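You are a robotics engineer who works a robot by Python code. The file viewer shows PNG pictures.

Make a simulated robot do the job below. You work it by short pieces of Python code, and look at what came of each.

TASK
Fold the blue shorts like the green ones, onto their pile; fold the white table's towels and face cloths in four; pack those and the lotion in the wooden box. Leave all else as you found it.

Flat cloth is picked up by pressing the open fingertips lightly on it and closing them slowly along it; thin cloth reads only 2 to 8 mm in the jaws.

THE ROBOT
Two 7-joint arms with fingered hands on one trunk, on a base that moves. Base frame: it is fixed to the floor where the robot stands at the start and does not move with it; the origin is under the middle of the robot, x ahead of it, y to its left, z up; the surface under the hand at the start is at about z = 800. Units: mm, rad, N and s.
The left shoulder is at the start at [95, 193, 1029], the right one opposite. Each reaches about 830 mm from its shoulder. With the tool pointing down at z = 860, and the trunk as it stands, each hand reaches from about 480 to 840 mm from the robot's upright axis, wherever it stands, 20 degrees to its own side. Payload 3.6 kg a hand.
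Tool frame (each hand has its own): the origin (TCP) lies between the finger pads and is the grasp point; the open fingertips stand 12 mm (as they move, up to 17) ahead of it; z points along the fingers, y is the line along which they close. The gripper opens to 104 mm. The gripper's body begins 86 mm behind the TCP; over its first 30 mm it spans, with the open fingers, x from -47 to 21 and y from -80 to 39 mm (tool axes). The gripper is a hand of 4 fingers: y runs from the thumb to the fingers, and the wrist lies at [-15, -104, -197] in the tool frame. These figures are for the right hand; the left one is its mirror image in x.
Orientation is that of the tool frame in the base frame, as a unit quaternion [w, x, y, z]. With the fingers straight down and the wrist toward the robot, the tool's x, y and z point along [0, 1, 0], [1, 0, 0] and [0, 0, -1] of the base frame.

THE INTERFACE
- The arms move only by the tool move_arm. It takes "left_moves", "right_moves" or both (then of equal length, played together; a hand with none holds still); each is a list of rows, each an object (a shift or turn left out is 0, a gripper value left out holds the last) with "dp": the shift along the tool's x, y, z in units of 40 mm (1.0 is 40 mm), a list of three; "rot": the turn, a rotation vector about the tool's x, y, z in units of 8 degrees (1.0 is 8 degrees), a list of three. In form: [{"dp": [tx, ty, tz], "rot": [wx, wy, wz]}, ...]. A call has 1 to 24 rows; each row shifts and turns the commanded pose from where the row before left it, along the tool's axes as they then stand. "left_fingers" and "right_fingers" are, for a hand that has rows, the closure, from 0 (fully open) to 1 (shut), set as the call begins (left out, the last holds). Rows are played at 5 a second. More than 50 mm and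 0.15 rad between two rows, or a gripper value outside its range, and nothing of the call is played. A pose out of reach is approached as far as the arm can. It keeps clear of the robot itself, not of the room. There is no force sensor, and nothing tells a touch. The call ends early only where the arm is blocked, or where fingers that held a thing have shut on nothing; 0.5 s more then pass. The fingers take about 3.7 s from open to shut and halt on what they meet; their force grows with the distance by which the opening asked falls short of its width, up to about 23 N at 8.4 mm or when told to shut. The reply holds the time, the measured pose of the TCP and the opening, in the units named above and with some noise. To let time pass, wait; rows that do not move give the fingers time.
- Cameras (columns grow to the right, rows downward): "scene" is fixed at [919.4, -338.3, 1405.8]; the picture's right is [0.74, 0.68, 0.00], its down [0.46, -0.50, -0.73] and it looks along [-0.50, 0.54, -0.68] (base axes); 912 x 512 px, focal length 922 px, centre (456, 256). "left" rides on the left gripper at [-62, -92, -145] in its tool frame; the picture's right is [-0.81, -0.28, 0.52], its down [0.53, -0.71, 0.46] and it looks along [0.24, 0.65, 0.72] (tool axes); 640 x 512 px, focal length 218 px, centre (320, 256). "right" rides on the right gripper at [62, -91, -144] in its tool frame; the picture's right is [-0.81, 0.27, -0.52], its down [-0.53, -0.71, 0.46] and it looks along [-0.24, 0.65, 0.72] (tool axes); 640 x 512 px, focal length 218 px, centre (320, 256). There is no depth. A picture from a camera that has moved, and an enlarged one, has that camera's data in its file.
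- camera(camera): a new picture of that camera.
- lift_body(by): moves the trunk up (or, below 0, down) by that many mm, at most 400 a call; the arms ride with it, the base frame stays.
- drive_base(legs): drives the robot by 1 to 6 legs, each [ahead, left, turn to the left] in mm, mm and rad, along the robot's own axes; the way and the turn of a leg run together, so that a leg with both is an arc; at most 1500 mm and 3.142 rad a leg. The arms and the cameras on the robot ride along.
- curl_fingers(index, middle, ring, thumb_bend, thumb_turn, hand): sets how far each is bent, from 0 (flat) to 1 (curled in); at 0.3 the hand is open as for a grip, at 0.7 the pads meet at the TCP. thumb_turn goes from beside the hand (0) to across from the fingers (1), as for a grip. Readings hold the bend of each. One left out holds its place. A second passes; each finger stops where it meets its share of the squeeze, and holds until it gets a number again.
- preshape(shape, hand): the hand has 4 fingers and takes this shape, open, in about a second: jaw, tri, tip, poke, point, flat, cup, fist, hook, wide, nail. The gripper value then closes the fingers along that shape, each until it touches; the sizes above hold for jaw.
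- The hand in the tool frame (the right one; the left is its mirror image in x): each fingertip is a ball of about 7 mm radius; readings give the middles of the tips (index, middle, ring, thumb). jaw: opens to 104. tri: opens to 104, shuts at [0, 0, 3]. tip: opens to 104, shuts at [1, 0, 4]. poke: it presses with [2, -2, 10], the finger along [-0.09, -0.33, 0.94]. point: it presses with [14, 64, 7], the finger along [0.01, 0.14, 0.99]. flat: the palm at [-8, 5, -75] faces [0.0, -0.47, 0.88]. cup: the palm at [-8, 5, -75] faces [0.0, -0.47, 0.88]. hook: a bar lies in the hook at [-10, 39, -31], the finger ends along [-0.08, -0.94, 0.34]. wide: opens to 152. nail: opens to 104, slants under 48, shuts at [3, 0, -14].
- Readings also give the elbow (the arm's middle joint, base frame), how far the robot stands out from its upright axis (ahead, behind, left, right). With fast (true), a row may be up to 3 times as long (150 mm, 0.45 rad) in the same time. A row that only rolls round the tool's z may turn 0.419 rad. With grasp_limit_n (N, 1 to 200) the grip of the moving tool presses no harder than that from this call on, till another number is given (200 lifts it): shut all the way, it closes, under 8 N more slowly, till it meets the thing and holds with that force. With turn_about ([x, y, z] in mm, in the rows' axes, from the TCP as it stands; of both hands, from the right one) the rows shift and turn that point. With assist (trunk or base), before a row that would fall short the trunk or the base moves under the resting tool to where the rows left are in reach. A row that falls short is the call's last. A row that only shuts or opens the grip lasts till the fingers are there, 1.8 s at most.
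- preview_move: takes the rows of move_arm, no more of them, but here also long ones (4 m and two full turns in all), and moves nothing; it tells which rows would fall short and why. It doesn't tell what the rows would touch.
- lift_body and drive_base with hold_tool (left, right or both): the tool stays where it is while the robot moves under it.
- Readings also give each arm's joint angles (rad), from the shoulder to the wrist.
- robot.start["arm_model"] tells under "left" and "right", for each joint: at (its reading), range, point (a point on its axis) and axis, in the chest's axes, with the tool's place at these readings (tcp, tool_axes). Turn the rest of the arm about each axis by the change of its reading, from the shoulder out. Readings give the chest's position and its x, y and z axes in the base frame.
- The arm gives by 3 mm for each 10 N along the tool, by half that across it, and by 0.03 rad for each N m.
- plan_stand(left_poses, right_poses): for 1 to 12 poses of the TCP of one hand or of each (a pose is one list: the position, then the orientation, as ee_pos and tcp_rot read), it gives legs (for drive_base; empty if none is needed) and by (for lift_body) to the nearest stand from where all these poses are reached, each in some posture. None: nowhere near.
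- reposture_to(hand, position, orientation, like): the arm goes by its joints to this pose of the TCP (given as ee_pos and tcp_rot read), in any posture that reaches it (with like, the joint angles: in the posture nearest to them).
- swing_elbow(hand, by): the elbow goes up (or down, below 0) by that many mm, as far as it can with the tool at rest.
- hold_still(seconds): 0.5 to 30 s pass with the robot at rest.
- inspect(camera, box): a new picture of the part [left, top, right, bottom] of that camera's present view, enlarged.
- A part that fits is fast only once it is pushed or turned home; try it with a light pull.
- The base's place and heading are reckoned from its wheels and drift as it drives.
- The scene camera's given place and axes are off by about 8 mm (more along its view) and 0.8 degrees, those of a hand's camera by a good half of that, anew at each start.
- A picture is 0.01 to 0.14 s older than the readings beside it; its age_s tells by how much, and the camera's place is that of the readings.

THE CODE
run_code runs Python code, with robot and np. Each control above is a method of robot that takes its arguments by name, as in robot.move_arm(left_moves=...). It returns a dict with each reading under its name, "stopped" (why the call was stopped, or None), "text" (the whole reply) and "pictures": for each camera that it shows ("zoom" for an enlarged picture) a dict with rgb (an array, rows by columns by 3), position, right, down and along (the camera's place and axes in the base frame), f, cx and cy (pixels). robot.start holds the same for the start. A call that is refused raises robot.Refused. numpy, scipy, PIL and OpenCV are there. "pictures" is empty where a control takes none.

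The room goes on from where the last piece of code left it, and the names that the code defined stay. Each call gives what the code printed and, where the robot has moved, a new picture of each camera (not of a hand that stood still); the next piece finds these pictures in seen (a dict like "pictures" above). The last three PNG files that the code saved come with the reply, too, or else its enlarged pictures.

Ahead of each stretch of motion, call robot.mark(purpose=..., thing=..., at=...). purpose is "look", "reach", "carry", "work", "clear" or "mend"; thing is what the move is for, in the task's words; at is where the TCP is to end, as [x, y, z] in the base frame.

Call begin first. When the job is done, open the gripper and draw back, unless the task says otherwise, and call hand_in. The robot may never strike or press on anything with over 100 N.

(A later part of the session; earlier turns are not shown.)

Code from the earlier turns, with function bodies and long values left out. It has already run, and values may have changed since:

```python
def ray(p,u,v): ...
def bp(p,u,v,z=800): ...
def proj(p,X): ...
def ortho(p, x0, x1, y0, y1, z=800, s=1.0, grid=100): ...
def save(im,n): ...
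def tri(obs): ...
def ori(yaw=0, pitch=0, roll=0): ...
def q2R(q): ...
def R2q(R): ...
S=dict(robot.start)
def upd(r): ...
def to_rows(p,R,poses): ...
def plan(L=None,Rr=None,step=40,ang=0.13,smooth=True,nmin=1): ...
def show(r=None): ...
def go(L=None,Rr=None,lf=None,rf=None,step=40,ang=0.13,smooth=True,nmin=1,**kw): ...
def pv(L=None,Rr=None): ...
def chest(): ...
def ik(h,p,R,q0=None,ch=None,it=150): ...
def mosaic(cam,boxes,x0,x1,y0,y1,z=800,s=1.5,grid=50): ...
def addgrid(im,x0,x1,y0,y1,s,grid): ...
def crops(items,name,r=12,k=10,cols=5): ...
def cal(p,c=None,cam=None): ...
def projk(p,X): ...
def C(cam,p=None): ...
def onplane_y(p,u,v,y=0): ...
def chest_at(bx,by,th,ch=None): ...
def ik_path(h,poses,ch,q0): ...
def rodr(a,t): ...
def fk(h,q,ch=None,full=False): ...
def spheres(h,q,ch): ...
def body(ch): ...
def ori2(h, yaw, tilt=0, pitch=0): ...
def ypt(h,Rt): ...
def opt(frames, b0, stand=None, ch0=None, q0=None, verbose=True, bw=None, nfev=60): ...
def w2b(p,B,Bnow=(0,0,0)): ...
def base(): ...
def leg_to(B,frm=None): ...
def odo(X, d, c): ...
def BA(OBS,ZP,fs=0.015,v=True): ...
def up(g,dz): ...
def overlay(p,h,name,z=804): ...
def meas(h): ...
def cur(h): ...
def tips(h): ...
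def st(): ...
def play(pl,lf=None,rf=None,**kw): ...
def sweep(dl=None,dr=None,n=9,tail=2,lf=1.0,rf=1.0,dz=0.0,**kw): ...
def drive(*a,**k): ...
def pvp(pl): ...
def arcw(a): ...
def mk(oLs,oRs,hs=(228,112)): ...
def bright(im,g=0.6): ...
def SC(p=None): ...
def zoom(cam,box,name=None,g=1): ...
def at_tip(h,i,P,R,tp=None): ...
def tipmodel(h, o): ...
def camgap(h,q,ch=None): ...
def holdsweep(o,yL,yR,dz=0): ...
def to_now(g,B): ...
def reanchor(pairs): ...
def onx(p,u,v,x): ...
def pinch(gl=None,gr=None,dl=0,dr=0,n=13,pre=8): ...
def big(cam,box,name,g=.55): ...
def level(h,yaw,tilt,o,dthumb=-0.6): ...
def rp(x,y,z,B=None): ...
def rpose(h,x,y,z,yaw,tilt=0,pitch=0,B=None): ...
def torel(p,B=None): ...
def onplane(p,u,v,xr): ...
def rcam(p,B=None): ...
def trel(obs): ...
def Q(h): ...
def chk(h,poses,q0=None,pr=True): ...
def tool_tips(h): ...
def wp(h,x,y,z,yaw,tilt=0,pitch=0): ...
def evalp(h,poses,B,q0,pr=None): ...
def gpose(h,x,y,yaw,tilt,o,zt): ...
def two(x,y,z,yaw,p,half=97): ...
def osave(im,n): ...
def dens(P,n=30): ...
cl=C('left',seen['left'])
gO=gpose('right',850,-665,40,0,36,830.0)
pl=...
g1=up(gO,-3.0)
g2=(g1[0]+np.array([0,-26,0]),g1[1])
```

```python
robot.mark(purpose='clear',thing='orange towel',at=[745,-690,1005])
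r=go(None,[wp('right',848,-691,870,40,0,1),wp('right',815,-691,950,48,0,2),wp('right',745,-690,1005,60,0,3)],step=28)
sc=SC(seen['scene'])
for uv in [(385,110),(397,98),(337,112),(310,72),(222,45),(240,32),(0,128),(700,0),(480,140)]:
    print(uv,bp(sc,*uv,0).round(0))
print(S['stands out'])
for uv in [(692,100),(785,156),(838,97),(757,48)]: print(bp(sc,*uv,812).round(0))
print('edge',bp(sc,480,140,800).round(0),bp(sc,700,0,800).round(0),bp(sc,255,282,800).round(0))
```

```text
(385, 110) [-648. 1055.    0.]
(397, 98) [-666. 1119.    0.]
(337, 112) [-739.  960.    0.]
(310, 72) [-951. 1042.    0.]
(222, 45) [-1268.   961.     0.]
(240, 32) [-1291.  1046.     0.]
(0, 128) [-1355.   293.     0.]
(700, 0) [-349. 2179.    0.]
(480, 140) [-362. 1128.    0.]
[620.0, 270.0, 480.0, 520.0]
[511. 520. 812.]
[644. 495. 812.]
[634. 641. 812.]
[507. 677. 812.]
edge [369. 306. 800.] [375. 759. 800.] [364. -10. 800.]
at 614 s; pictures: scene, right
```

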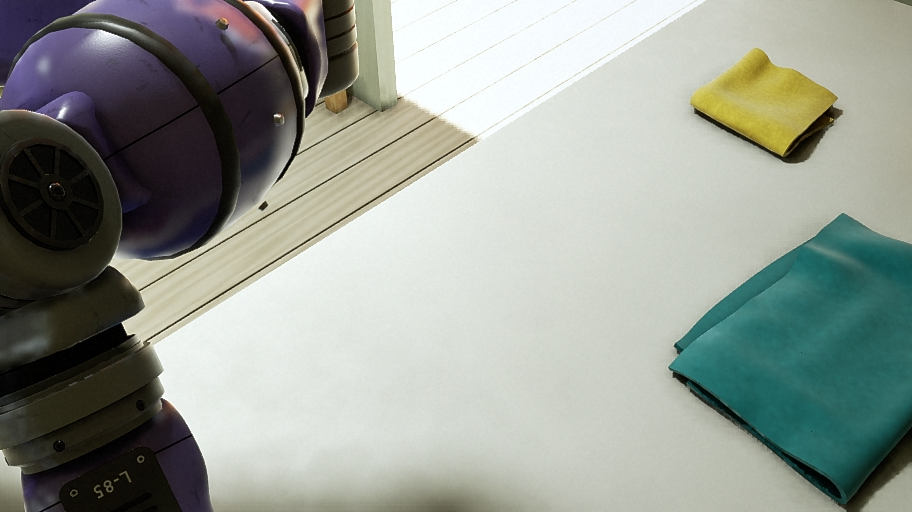

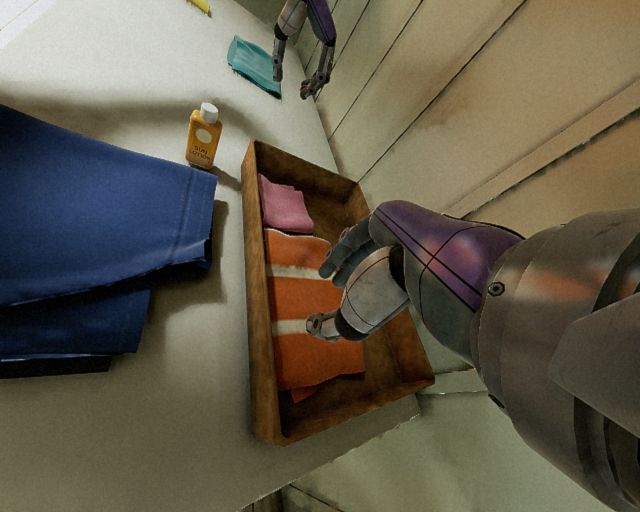

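```python
q0=np.array(S['left_joint angles'])
P=[wp('left',595,575,880,0,0,4),wp('left',595,575,821,0,0,2),wp('left',500,575,821,0,0,2),wp('left',420,575,821,0,0,2),wp('left',380,572,880,0,0,20),wp('left',320,570,840,0,0,50),wp('left',365,570,808,0,0,55),wp('left',400,570,900,0,0,50),wp('left',420,570,1040,0,0,25)]
for B in ((-130,440,0),(-150,470,0)):
    print(B); evalp('left',P,B,q0,'x')
```

```text
(-130, 440, 0)
   x l err [0.0, 0.0, 0.0, 0.0, 0.0, 30.6, 0.0, 14.8, 0.2] elb [[249, 762, 1020], [249, 758, 994], [213, 819, 990], [185, 850, 989], [166, 870, 999], [190, 829, 937], [181, 845, 954], [191, 848, 1043], [143, 856, 1156]] gap [95, 95, 95, 95, 95, 95, 95, 95, 95] [ 2.15  0.52 -1.34  1.28  0.97 -1.23  0.79] [ 2.85  0.89 -1.75  2.23  1.02 -1.35  1.43]
(-150, 470, 0)
   x l err [0.0, 0.1, 0.0, 0.0, 0.0, 18.2, 0.0, 0.0, 0.0] elb [[243, 755, 1023], [243, 750, 997], [213, 819, 991], [190, 852, 988], [175, 872, 999], [190, 836, 944], [183, 848, 948], [182, 866, 1015], [166, 860, 1126]] gap [95, 95, 95, 95, 95, 95, 95, 95, 95] [ 2.17  0.39 -1.35  1.12  0.97 -1.2   0.77] [ 2.61  0.78 -1.52  2.14  0.94 -1.48  1.38]
at 614 s; pictures: none, as the robot has not moved
```

```python
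evalp('left',P,(-175,470,0),q0,'x')
robot.mark(purpose='reach',thing='yellow face cloth',at=[388,616,1010])
r=drive((-175,470,0))
st()
```

```text
x l err [0.0, 0.1, 0.0, 0.0, 0.0, 6.7, 0.1, 0.0, 0.0] elb [[226, 728, 1027], [226, 721, 1001], [196, 805, 992], [172, 843, 989], [153, 868, 999], [143, 861, 936], [142, 858, 929], [151, 869, 990], [157, 852, 1102]] gap [95, 95, 95, 95, 95, 95, 95, 95, 95] [ 2.18  0.3  -1.34  0.92  0.99 -1.15  0.66] [ 2.49  0.74 -1.4   2.05  0.88 -1.49  1.28]
left [ 375.3  622.4 1009.8] d [0. 0. 0.] [-8.5 -0.1  3.6] open 34.4 j [2.089, 0.883, -1.319, 1.974, 1.094, -1.351, 0.923]
   tips [[398.4, 613.0, 1007.6], [400.9, 630.1, 1007.6], [402.6, 645.2, 1011.1], [350.9, 626.7, 1005.1]]
right [ 365.2  232.6 1005.1] d [0. 0. 0.] [61.8  0.3  3.1] open 36.7 j [1.731, 1.044, -0.833, 1.635, 1.751, -1.377, -0.524]
   tips [[371.5, 257.7, 1002.5], [386.4, 250.2, 1003.0], [402.2, 241.8, 1007.2], [353.2, 210.1, 1000.5]]
t 622.1 base [-181.2  462.9    1.8] stopped None
at 622 s; pictures: scene, right, left
```

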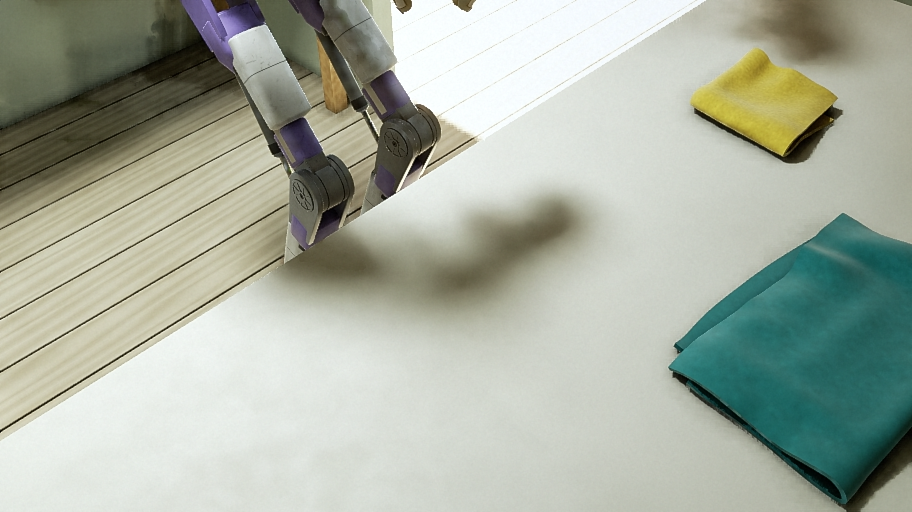

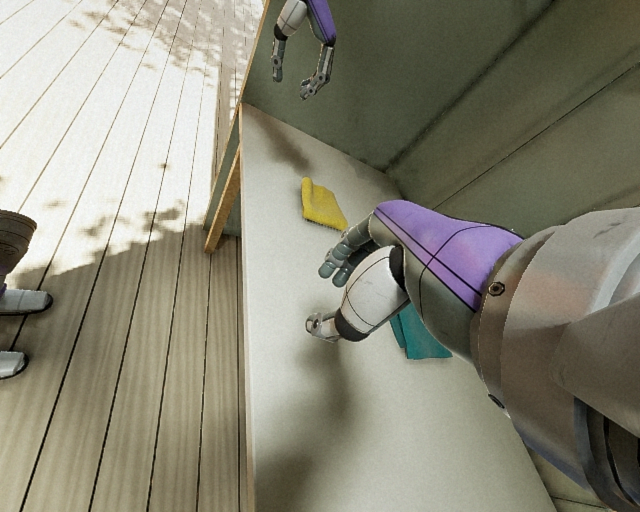

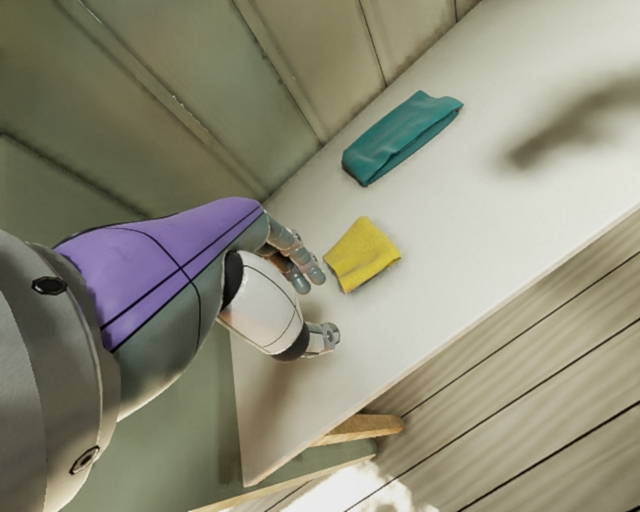

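```python
cl=C('left',seen['left']); cr=C('right',seen['right'])
zl=zoom('left',[300,200,425,300],'z2.png',g=0.9)
zr=zoom('right',[275,165,365,237],'z3.png',g=0.9)
osave(ortho(cl,330,700,440,720,z=815,s=2.4,grid=50),'o.png')
print('edge L',[bp(cl,*uv,800).round(0) for uv in [(300,445),(400,371),(500,301),(600,230)]])
print('edge R',[bp(cr,*uv,800).round(0) for uv in [(242,120),(243,200),(247,300),(253,450)]])
```

```text
edge L [array([351., 818., 800.]), array([357., 631., 800.]), array([359., 470., 800.]), array([361., 329., 800.])]
edge R [array([346., 836., 800.]), array([351., 527., 800.]), array([359., 303., 800.]), array([365., 109., 800.])]
at 622 s; pictures: z2.png, z3.png, o.png
```

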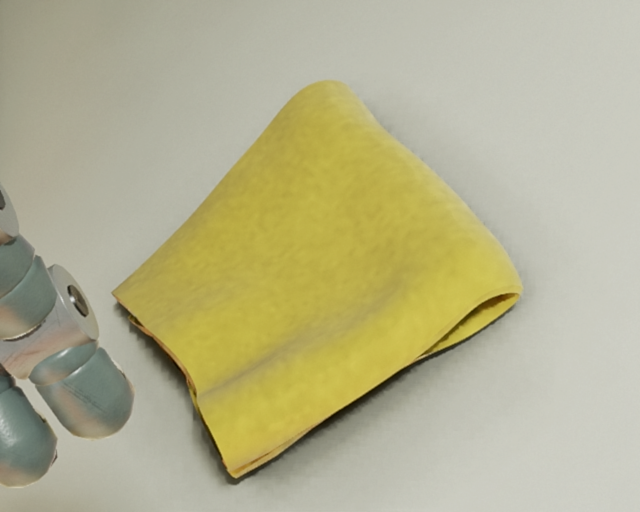

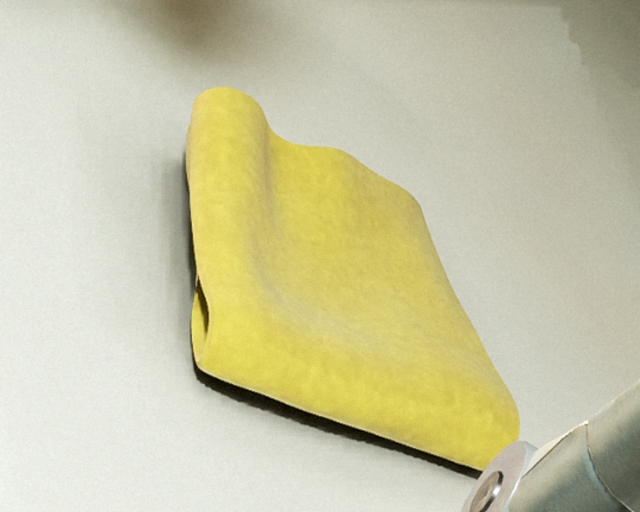

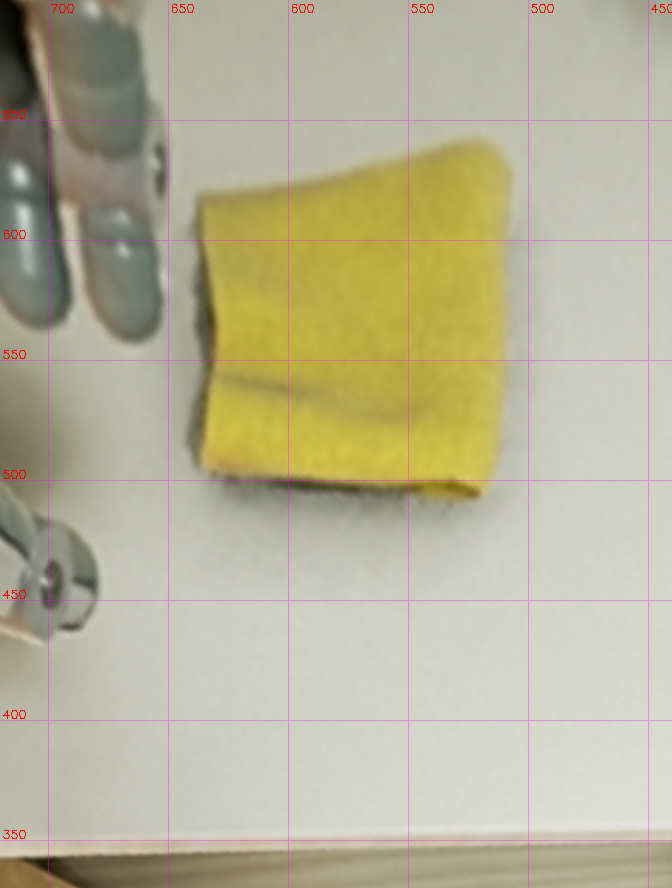

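```python
gY=gpose('left',576,570,0,0,34,816.8)
robot.mark(purpose='reach',thing='yellow face cloth',at=[576,570,821])
pl=plan([wp('left',500,590,935,-3,0,3),up(gY,40)],None,step=35)
print(pvp(pl)); r=play(pl)
r=go([up(gY,12),gY],None,step=12)
print(meas('left')[0].round(1), gY[0].round(1))
robot.mark(purpose='work',thing='yellow face cloth',at=[440,570,821])
g2=(gY[0]+np.array([-135,0,0]),gY[1])
r=go([g2],None,step=14)
st()
zl=zoom('left',[240,230,465,410],'z2.png',g=0.9)
```

```text
8 rows; every row is in reach
True
[575.9 569.7 823.7] [576.  570.  820.7]
left [442.9 568.6 823.5] d [ 1.9 -1.4  2.8] [-0.2  0.   1.9] open 33.6 j [1.805, 0.565, -1.497, 1.581, 0.702, -1.147, 1.15]
   tips [[466.5, 561.9, 820.2], [467.0, 579.9, 820.6], [466.7, 595.1, 824.1], [418.0, 569.3, 819.6]]
right [ 364.9  232.4 1005.2] d [0. 0. 0.] [61.8  0.3  3.1] open 36.7 j [1.733, 1.044, -0.833, 1.635, 1.751, -1.379, -0.524]
   tips [[371.2, 257.5, 1002.6], [386.1, 250.0, 1003.1], [401.9, 241.6, 1007.3], [352.9, 209.9, 1000.6]]
t 627.8 base [-181.3  463.     1.8] stopped None
at 628 s; pictures: scene, left, z2.png
```

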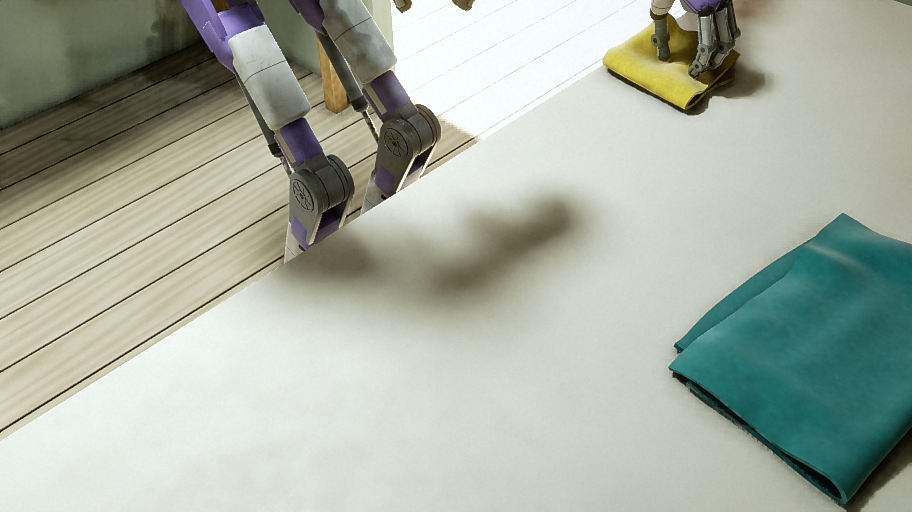

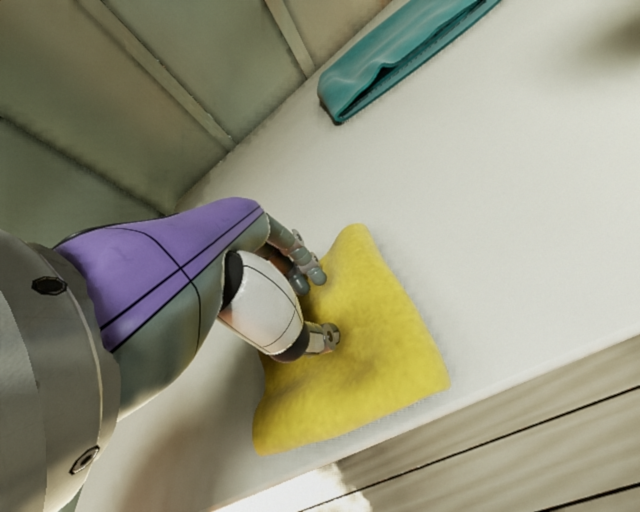

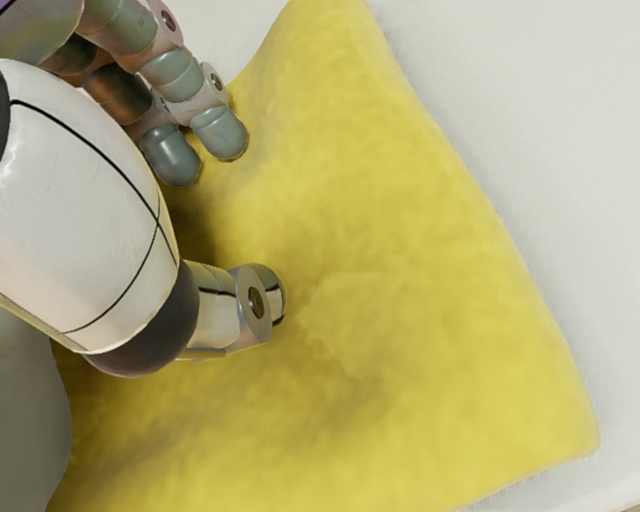

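```python
cl=C('left',seen['left'])
print('front',[bp(cl,*uv,815).round(0) for uv in [(449,386),(400,408),(350,432),(300,447),(260,454)]])
print('edge',[bp(cl,*uv,800).round(0) for uv in [(240,499),(330,463),(450,413),(600,346)]])
zl=zoom('left',[300,370,480,512],'z2.png',g=1.3)
zs=zoom('scene',[580,0,790,130],'z1.png',g=1)
```

```text
front [array([364., 515., 815.]), array([363., 544., 815.]), array([362., 578., 815.]), array([365., 615., 815.]), array([369., 649., 815.])]
edge [array([351., 685., 800.]), array([352., 605., 800.]), array([354., 523., 800.]), array([357., 445., 800.])]
at 628 s; pictures: z2.png, z1.png
```

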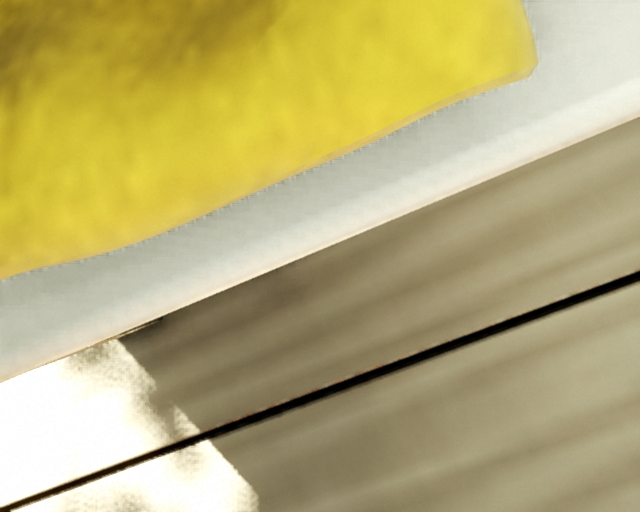

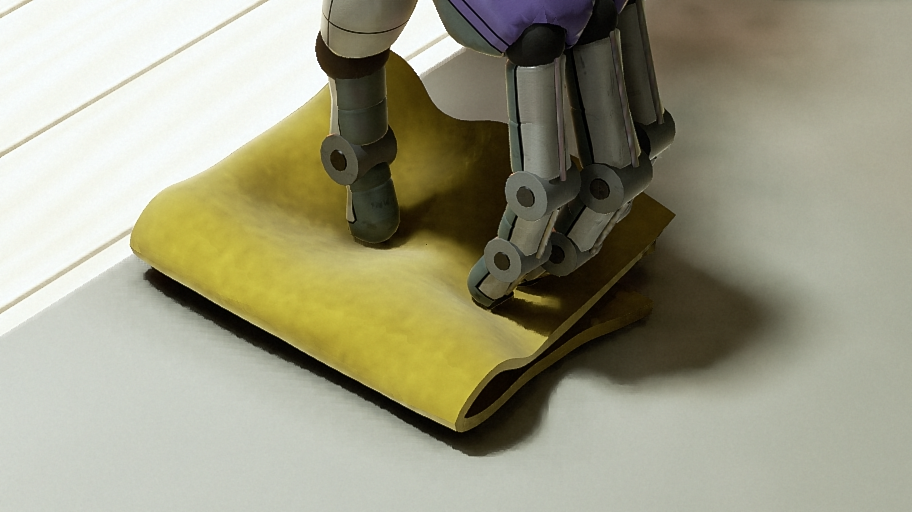

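```python
robot.mark(purpose='work',thing='yellow face cloth',at=[392,570,821])
g3=(gY[0]+np.array([-184,0,0]),gY[1])
r=go([g3],None,step=12)
print(meas('left')[0].round(1))
cl=C('left',robot.camera(camera='left')['pictures']['left'])
for pit,xx in ((58,295),(52,298)):
    W=[wp('left',390,570,862,0,0,4),wp('left',335,570,868,0,0,25),wp('left',xx-3,570,832,0,0,pit-6),wp('left',xx,570,812,0,0,pit),wp('left',336,570,809,0,0,pit)]
    print(pvp(plan(W,None,step=25)))
    chk('left',W)
```

```text
[393.4 568.4 823.5]
11 rows; every row is in reach
True
l [574.  89. 862.] [ 1.84  0.68 -1.49  1.89  0.67 -1.3   1.28] 0.0 0.0 [ 135.  839. 1064.] 95.0
l [519.  90. 868.] [ 1.69  0.8  -1.6   2.27  0.05 -1.45  1.58] 0.0 0.0 [ 100.  867. 1033.] 95.0
l [476.  92. 832.] [ 1.4   0.77 -1.86  2.19 -0.88 -1.6   1.82] 0.0 0.0 [ 63. 859. 965.] 95.0
l [479.  92. 812.] [ 1.35  0.72 -1.89  2.05 -1.03 -1.62  1.92] 0.0 0.0 [ 60. 847. 949.] 95.0
l [520.  90. 809.] [ 1.39  0.69 -1.85  1.95 -0.96 -1.53  1.97] 0.0 0.0 [ 73. 840. 955.] 95.0
10 rows; every row is in reach
True
l [574.  89. 862.] [ 1.84  0.68 -1.49  1.89  0.67 -1.3   1.28] 0.0 0.0 [ 135.  839. 1064.] 95.0
l [519.  90. 868.] [ 1.69  0.8  -1.6   2.27  0.05 -1.45  1.58] 0.0 0.0 [ 100.  867. 1033.] 95.0
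l [479.  92. 832.] [ 1.44  0.78 -1.82  2.25 -0.72 -1.57  1.78] 0.1 0.0 [ 67. 863. 975.] 95.0
l [482.  92. 812.] [ 1.38  0.74 -1.86  2.12 -0.89 -1.57  1.87] 0.0 0.0 [ 63. 853. 959.] 95.0
l [520.  90. 809.] [ 1.42  0.72 -1.83  2.02 -0.83 -1.49  1.91] 0.0 0.0 [ 75. 847. 965.] 95.0
at 629 s; pictures: scene, left
```

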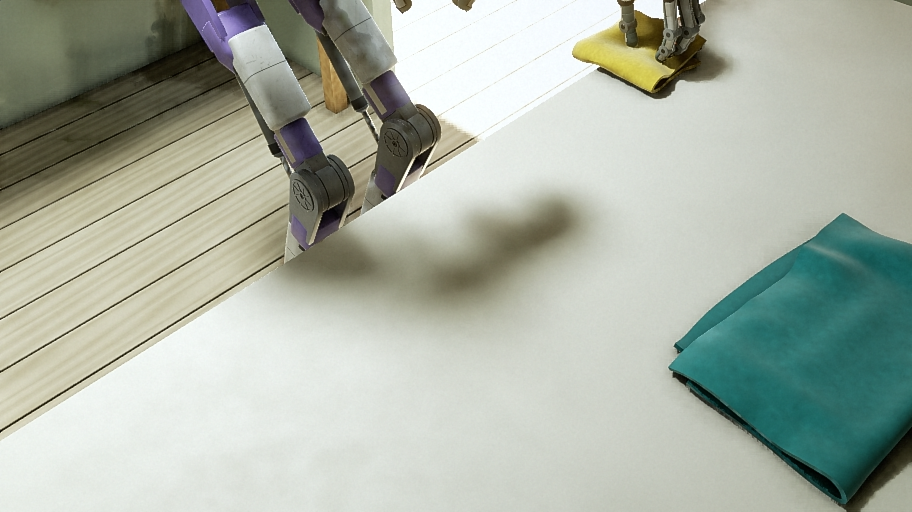

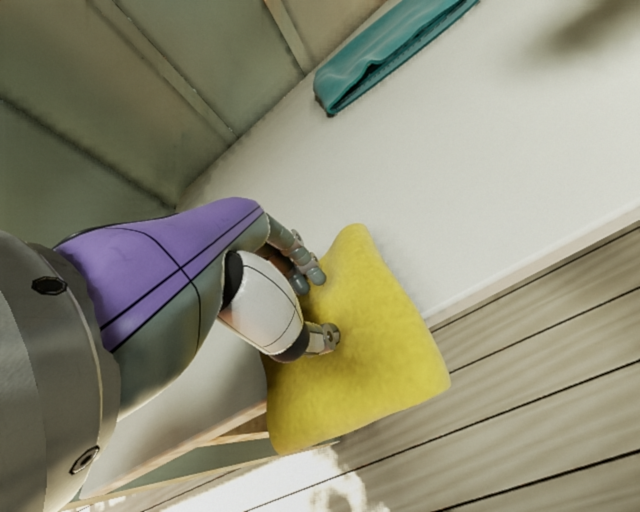

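```python
robot.mark(purpose='reach',thing='yellow face cloth',at=[295,570,813])
W=[wp('left',391,570,840,0,0,2),wp('left',380,570,866,0,0,8),wp('left',335,570,872,0,0,26),wp('left',292,570,836,0,0,50),wp('left',294,570,814,0,0,56)]
pl=plan(W,None,step=20)
print(pvp(pl))
r=play(pl,0.365,None)
st()
zs=zoom('scene',[520,0,730,130],'z1.png',g=1)
zr=zoom('right',[180,130,320,242],'z3.png',g=1)
```

```text
10 rows; every row is in reach
True
left [294.2 568.3 813.4] d [ 0.2 -1.7 -0.6] [ 0.4 -0.1 56.1] open 65.5 j [1.347, 0.723, -1.874, 2.079, -0.99, -1.609, 1.895]
   tips [[319.5, 562.6, 844.2], [319.8, 579.5, 844.3], [316.2, 595.8, 847.9], [274.1, 568.0, 778.0]]
right [ 365.1  232.5 1005.1] d [0. 0. 0.] [61.8  0.3  3.1] open 36.7 j [1.733, 1.044, -0.833, 1.635, 1.751, -1.377, -0.524]
   tips [[371.4, 257.6, 1002.5], [386.3, 250.1, 1003.0], [402.1, 241.7, 1007.2], [353.1, 210.0, 1000.5]]
t 632.2 base [-181.3  463.     1.8] stopped None
at 632 s; pictures: scene, left, z1.png, z3.png
```

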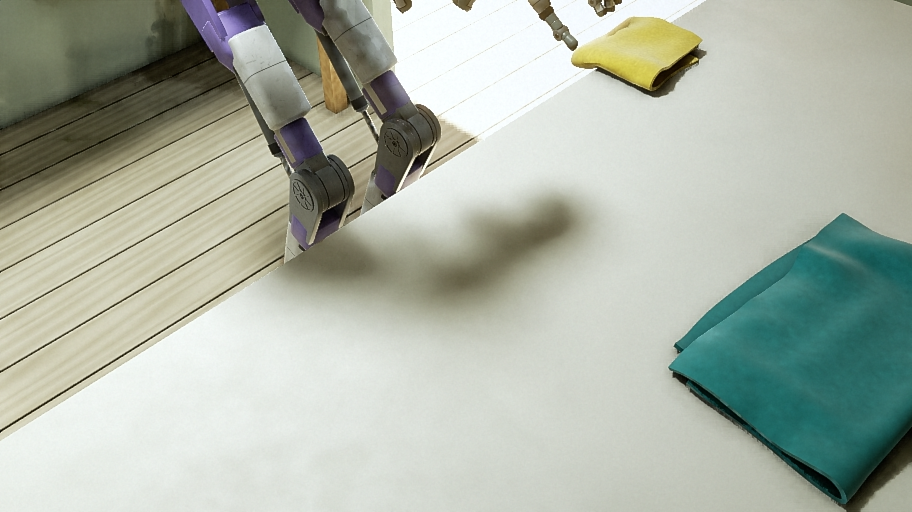

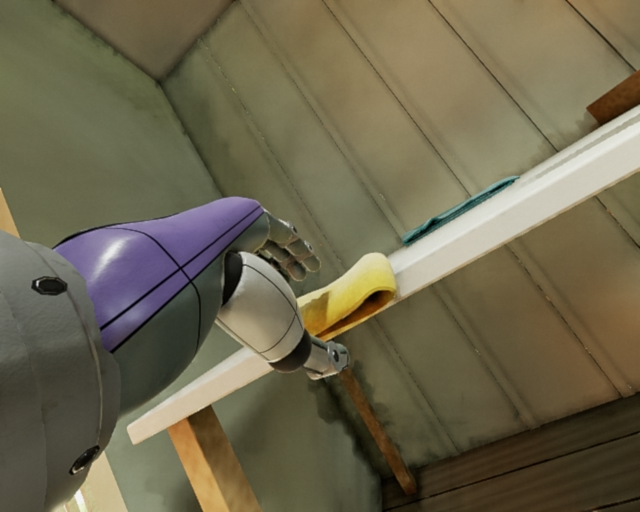

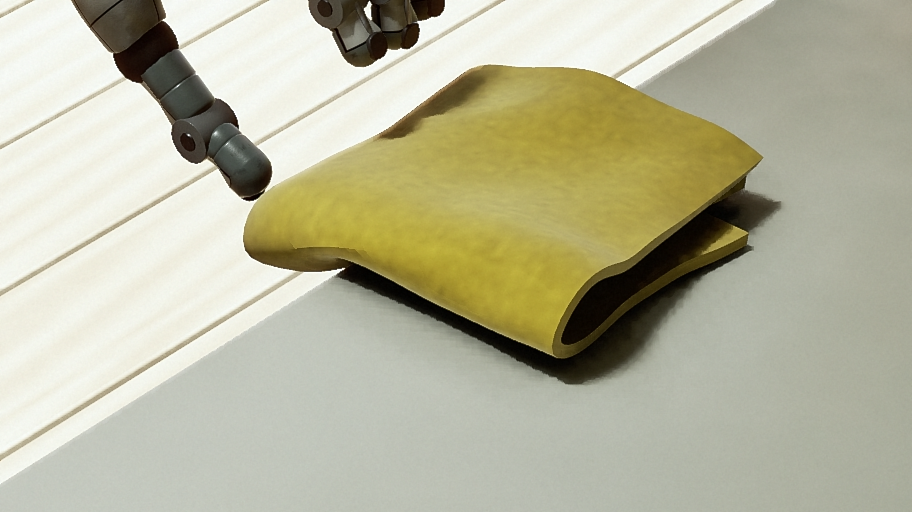

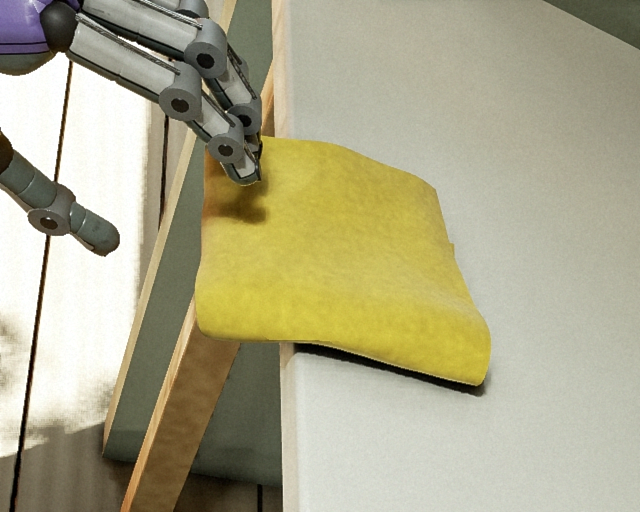

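```python
cl=C('left',seen['left'])
zl=zoom('left',[280,240,420,380],'z2.png',g=0.9)
def onx(p,u,v,x):
    a=bp(p,u,v,700); o=np.array(p['position']); d=a-o
    return o+d*(x-o[0])/d[0]
for uv in [(325,341),(345,331),(370,317),(394,298),(312,336),(305,296),(330,287),(375,253)]:
    print(uv,onx(cl,*uv,316).round(0),onx(cl,*uv,335).round(0))
print('table edge',[onx(cl,*uv,353).round(0) for uv in [(420,250),(430,281),(240,352),(255,380)]])
```

```text
(325, 341) [316. 590. 782.] [335. 598. 778.]
(345, 331) [316. 569. 782.] [335. 575. 778.]
(370, 317) [316. 543. 782.] [335. 547. 778.]
(394, 298) [316. 518. 786.] [335. 519. 783.]
(312, 336) [316. 599. 792.] [335. 608. 788.]
(305, 296) [316. 585. 826.] [335. 593. 826.]
(330, 287) [316. 560. 821.] [335. 565. 821.]
(375, 253) [316. 511. 826.] [335. 511. 826.]
table edge [array([353., 476., 806.]), array([353., 484., 777.]), array([353., 710., 810.]), array([353., 710., 773.])]
at 632 s; pictures: z2.png
```

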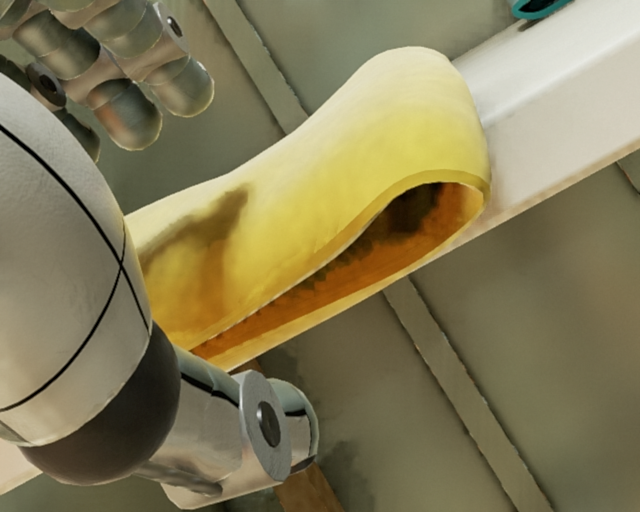

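```python
def thumb_pose(tx,ty,tz,pit,o):
    R=ori2('left',0,0,pit); T=np.array(tipmodel('left',o))[3]
    return (np.array([tx,ty,tz])-R.apply(T),R)
for pit in (66,74,80):
    W=[thumb_pose(300,568,766,(56+pit)/2,66),thumb_pose(337,568,766,pit,66),thumb_pose(338,568,794,pit,66),thumb_pose(338,568,794,pit,6)]
    print(pit,[w[0].round(0) for w in W], pvp(plan(W,None,step=20)))
    chk('left',W)
print(robot.start['arm_model']['left'].keys() if isinstance(robot.start['arm_model']['left'],dict) else type(robot.start['arm_model']['left']))
print([j['range'] for j in robot.start['arm_model']['left']['joints']] if 'joints' in robot.start['arm_model']['left'] else '')
```

```text
6 rows; every row is in reach
66 [array([317., 568., 803.]), array([351., 568., 804.]), array([352., 568., 832.]), array([339., 568., 805.])] True
l [501.  89. 803.] [ 1.34  0.67 -1.87  1.93 -1.06 -1.59  1.98] 0.0 0.0 [ 65. 836. 944.] 95.0
l [535.  87. 804.] [ 1.36  0.62 -1.86  1.78 -1.1  -1.56  2.07] 0.0 0.0 [ 76. 823. 942.] 95.0
l [536.  87. 832.] [ 1.4   0.66 -1.84  1.87 -1.07 -1.56  2.01] 0.0 0.0 [ 79. 833. 954.] 95.0
l [524.  88. 805.] [ 1.35  0.63 -1.87  1.81 -1.12 -1.58  2.05] 0.0 0.0 [ 72. 825. 940.] 95.0
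6 rows; every row is in reach
74 [array([314., 568., 804.]), array([345., 568., 806.]), array([346., 568., 834.]), array([338., 568., 805.])] True
l [499.  89. 804.] [ 1.32  0.66 -1.88  1.88 -1.14 -1.62  2.01] 0.1 0.0 [ 64. 831. 938.] 95.0
l [530.  88. 806.] [ 1.32  0.58 -1.87  1.66 -1.25 -1.64  2.14] 0.0 0.0 [ 73. 811. 929.] 95.0
l [531.  88. 834.] [ 1.36  0.62 -1.86  1.77 -1.23 -1.63  2.07] 0.0 0.0 [ 76. 822. 942.] 95.0
l [522.  88. 805.] [ 1.31  0.59 -1.88  1.68 -1.26 -1.65  2.13] 0.0 0.0 [ 70. 812. 928.] 95.0
7 rows; every row is in reach
80 [array([312., 568., 805.]), array([341., 568., 806.]), array([342., 568., 834.]), array([337., 568., 805.])] True
l [497.  89. 805.] [ 1.3   0.64 -1.89  1.84 -1.2  -1.65  2.04] 0.2 0.0 [ 62. 828. 933.] 95.0
l [526.  88. 806.] [ 1.29  0.54 -1.88  1.57 -1.34 -1.7   2.19] 0.1 0.0 [ 71. 800. 920.] 95.0
l [527.  88. 834.] [ 1.33  0.59 -1.87  1.68 -1.33 -1.69  2.12] 0.0 0.0 [ 75. 813. 932.] 95.0
l [521.  88. 805.] [ 1.28  0.54 -1.88  1.57 -1.35 -1.71  2.18] 0.0 0.0 [ 69. 800. 919.] 95.0
dict_keys(['at', 'range', 'point', 'axis', 'slides', 'tcp', 'tool_axes'])
at 632 s; pictures: scene
```

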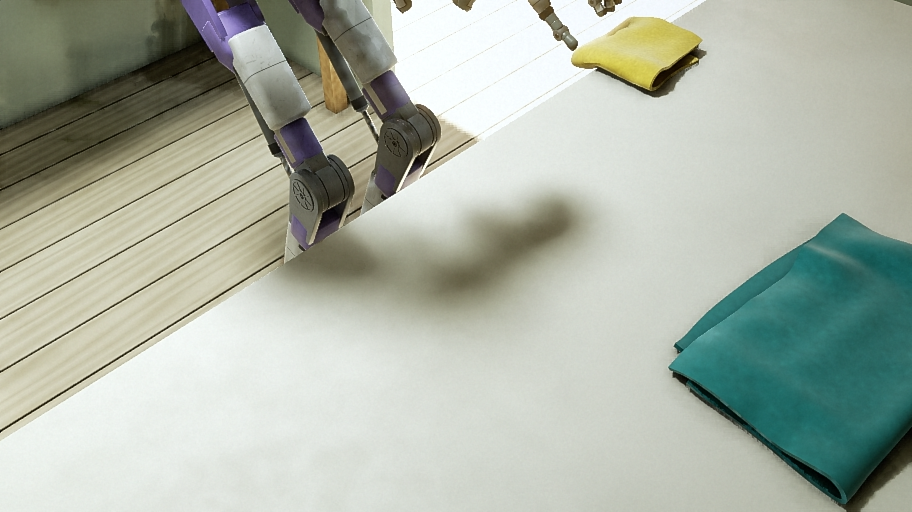

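```python
robot.mark(purpose='reach',thing='yellow face cloth',at=[338,569,806])
W=[wp('left',304,569,806,0,0,71),wp('left',337,569,805.5,0,0,80)]
pl=plan(W,None,step=10,ang=0.09)
print(pvp(pl))
r=play(pl)
st()
p0=cur('left')
r=go([(p0[0]+np.array([0,0,3.0]),p0[1])],None,lf=1.0,nmin=13)
st(); print(tool_tips('left').round(1))
zs=zoom('scene',[520,0,730,130],'z1.png',g=1)
zl=zoom('left',[270,220,420,340],'z2.png',g=0.9)
```

```text
7 rows; every row is in reach
True
left [337.9 567.8 805.5] d [ 0.9 -1.2  0. ] [ 0.3 -0.4 80.2] open 65.5 j [1.304, 0.538, -1.908, 1.566, -1.33, -1.728, 2.189]
   tips [[348.4, 561.9, 844.0], [348.8, 578.8, 844.2], [344.0, 595.1, 846.0], [334.0, 567.7, 765.0]]
right [ 365.2  232.4 1005.2] d [0. 0. 0.] [61.8  0.3  3.1] open 36.7 j [1.733, 1.044, -0.833, 1.635, 1.751, -1.379, -0.524]
   tips [[371.5, 257.5, 1002.6], [386.4, 250.0, 1003.1], [402.2, 241.6, 1007.3], [353.2, 209.9, 1000.6]]
t 634.0 base [-181.3  463.     1.8] stopped None
left [336.7 567.3 809.4] d [-0.3 -1.7  0.9] [-0.3  0.4 80.4] open 0.0 j [1.307, 0.543, -1.908, 1.581, -1.333, -1.73, 2.176]
   tips [[343.1, 562.4, 815.5], [343.8, 578.0, 816.1], [337.1, 594.5, 810.0], [337.4, 569.2, 796.0]]
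right [ 364.7  232.5 1005.4] d [0. 0. 0.] [61.8  0.3  3.1] open 36.7 j [1.733, 1.044, -0.833, 1.635, 1.751, -1.377, -0.524]
   tips [[371.0, 257.6, 1002.8], [385.9, 250.1, 1003.3], [401.7, 241.7, 1007.5], [352.7, 210.0, 1000.8]]
t 639.2 base [-181.3  463.     1.8] stopped None
[[ -4.9   7.1   5.3]
 [ 10.7   7.8   5.9]
 [ 27.2   0.6   0.3]
 [  1.9 -13.1   2.9]]
at 639 s; pictures: scene, left, z1.png, z2.png
```

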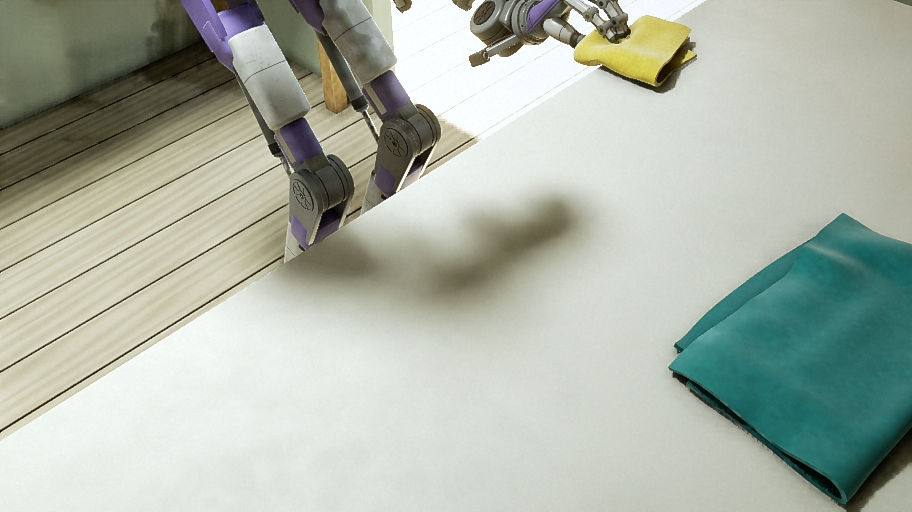

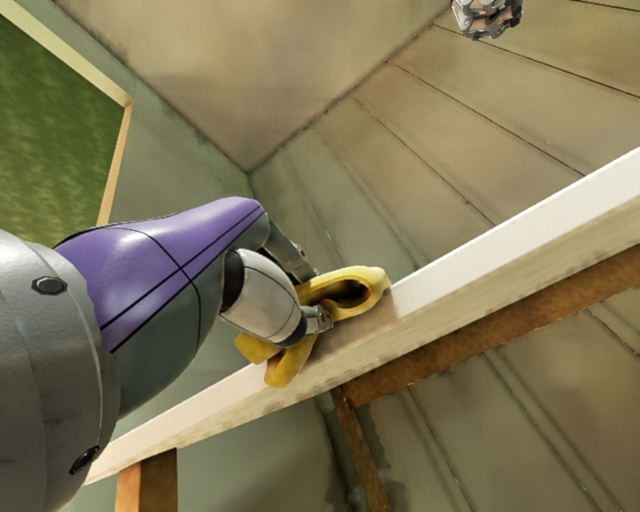

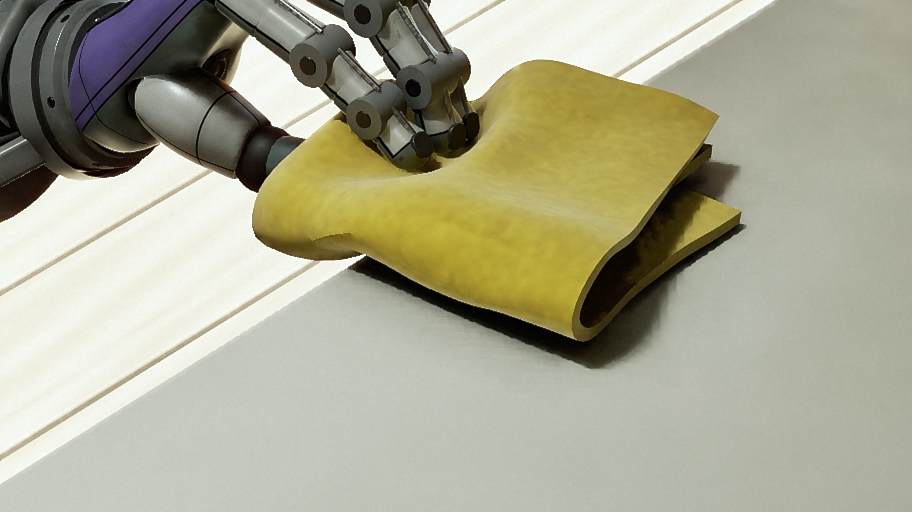

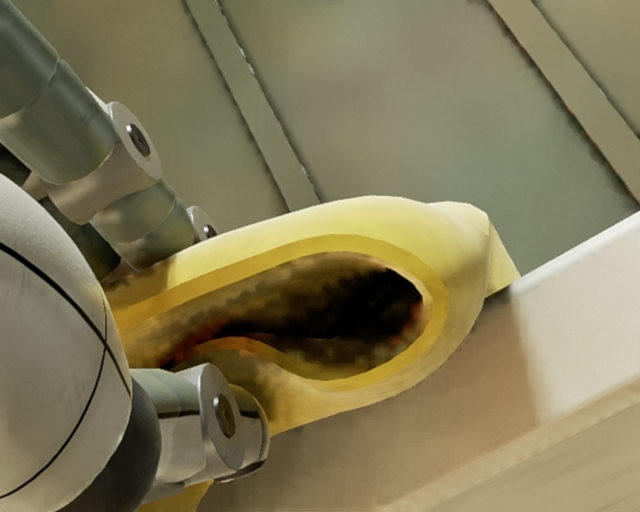

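```python
robot.mark(purpose='carry',thing='yellow face cloth',at=[390,640,1060])
W=[wp('left',345,569,850,0,0,72),wp('left',385,585,925,0,0,48),wp('left',392,640,1060,0,0,18)]
pl=plan(W,None,step=24,ang=0.11)
print(pvp(pl))
r=play(pl)
st(); print(tool_tips('left').round(1))
zr=zoom('right',[220,0,380,128],'z3.png',g=0.9)
```

```text
12 rows; every row is in reach
True
left [ 391.7  638.5 1060.3] d [0. 0. 0.] [ 0.  -0.2 18.1] open 0.0 j [2.189, 0.939, -1.381, 2.087, 0.873, -1.344, 1.155]
   tips [[396.4, 632.2, 1058.7], [397.3, 652.0, 1057.4], [389.6, 666.1, 1061.5], [378.5, 640.7, 1052.3]]
right [ 365.   232.5 1005. ] d [0. 0. 0.] [61.8  0.3  3.1] open 36.7 j [1.731, 1.044, -0.833, 1.635, 1.751, -1.377, -0.524]
   tips [[371.3, 257.6, 1002.4], [386.2, 250.1, 1002.9], [402.0, 241.7, 1007.1], [353.0, 210.0, 1000.4]]
t 642.0 base [-181.3  463.     1.8] stopped None
[[ -6.3   4.    3. ]
 [ 13.5   4.4   4.4]
 [ 27.6  -1.6  -1.9]
 [  2.2 -15.    3.5]]
at 642 s; pictures: scene, left, z3.png
```

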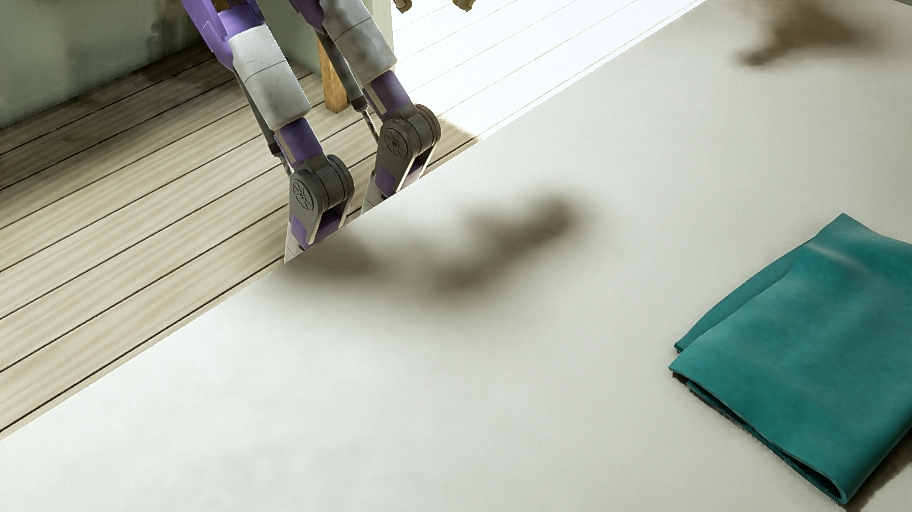

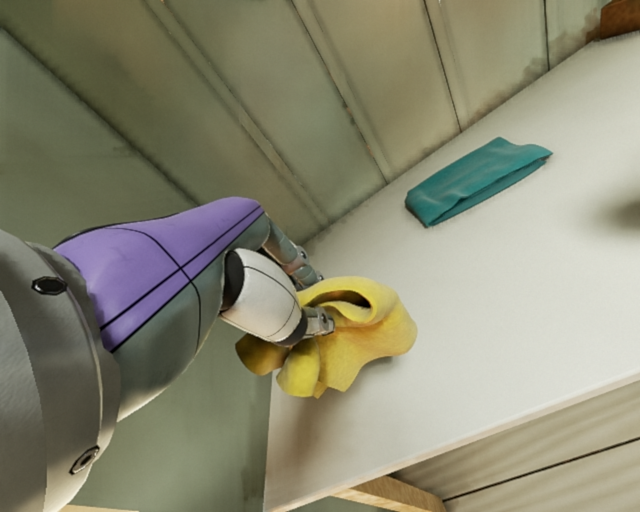

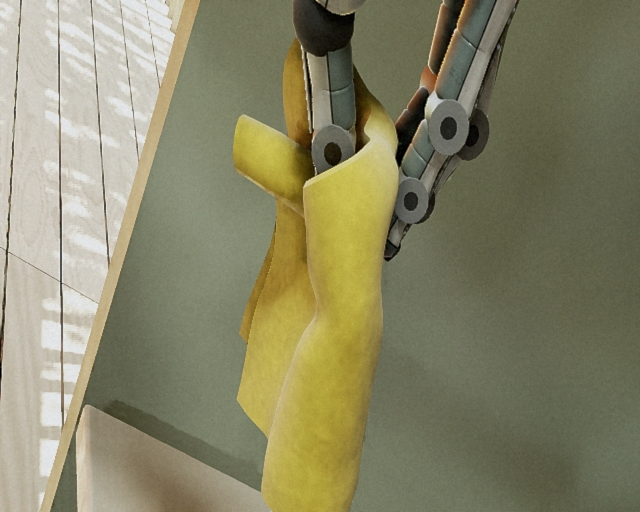

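```python
robot.mark(purpose='reach',thing='teal towel',at=[745,230,1005])
r=drive((200,475,0))
st(); print(tool_tips('left').round(1))
```

```text
left [ 779.4  635.5 1060. ] d [0. 0. 0.] [-1.4 -0.2 18.2] open 0.0 j [2.189, 0.941, -1.379, 2.089, 0.869, -1.344, 1.157]
   tips [[784.0, 629.1, 1058.4], [785.3, 648.8, 1057.1], [778.0, 663.1, 1061.2], [766.3, 638.0, 1052.0]]
right [ 741.9  229.8 1004.7] d [0. 0. 0.] [60.2  0.3  3. ] open 36.7 j [1.731, 1.044, -0.833, 1.635, 1.751, -1.377, -0.524]
   tips [[748.9, 254.7, 1002.1], [763.5, 246.8, 1002.6], [779.1, 238.0, 1006.8], [729.3, 207.6, 1000.1]]
t 645.3 base [202.  470.7   0.1] stopped None
[[ -6.3   4.    3. ]
 [ 13.5   4.4   4.4]
 [ 27.6  -1.6  -1.9]
 [  2.2 -15.    3.5]]
at 646 s; pictures: scene, right, left
```

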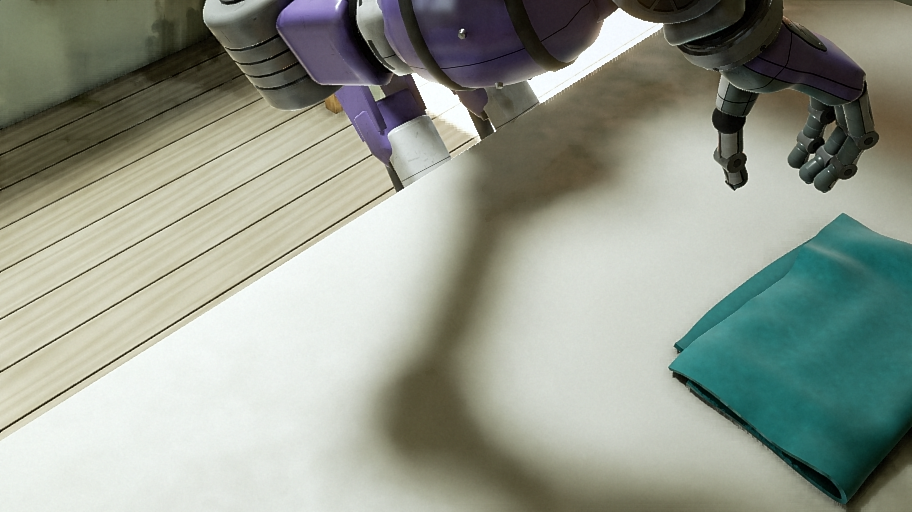

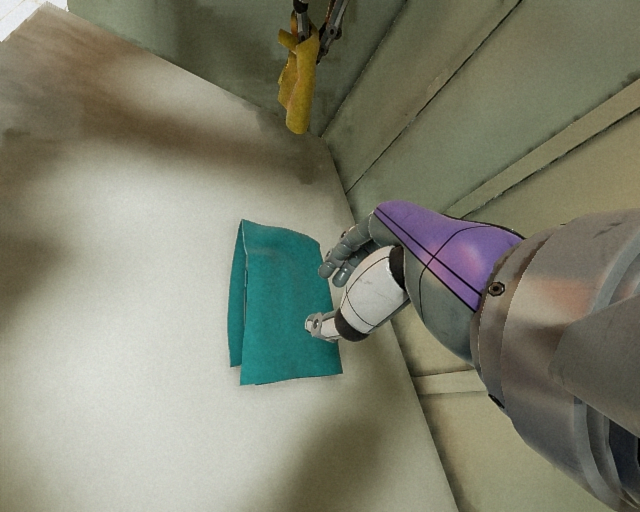

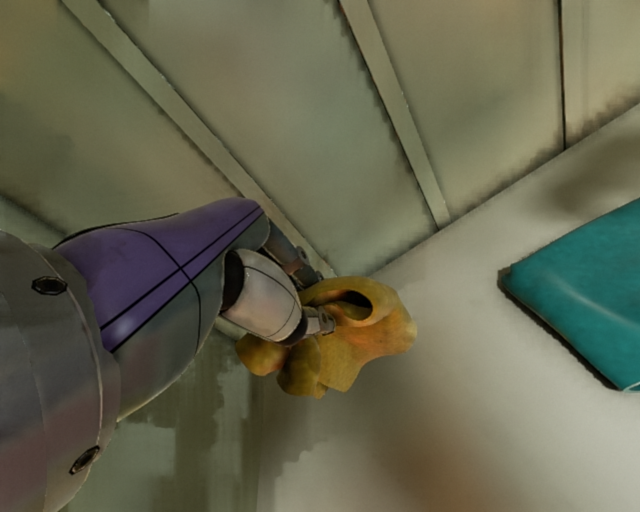

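```python
cl=C('left',seen['left']); cr=C('right',seen['right']); sc=SC(seen['scene'])
zr=zoom('right',[190,200,400,400],'z3.png',g=0.7)
zs=zoom('scene',[650,310,912,512],'z1.png',g=0.7)
osave(bright(np.array(ortho(cr,690,960,100,480,z=815,s=2.4,grid=50)),0.7),'o.png')
print('near crease',tri([(cr,243,220),(cl,618,390)]))
print('crease L',[bp(cl,*uv,812).round(0) for uv in [(502,280),(560,335),(618,390)]])
```

```text
near crease (array([729.39201791, 458.59088302, 812.58282172]), [array([-0.2, -0. ]), array([-0.5, -0.4])])
crease L [array([890., 440., 812.]), array([791., 451., 812.]), array([729., 458., 812.])]
at 646 s; pictures: z3.png, z1.png, o.png
```

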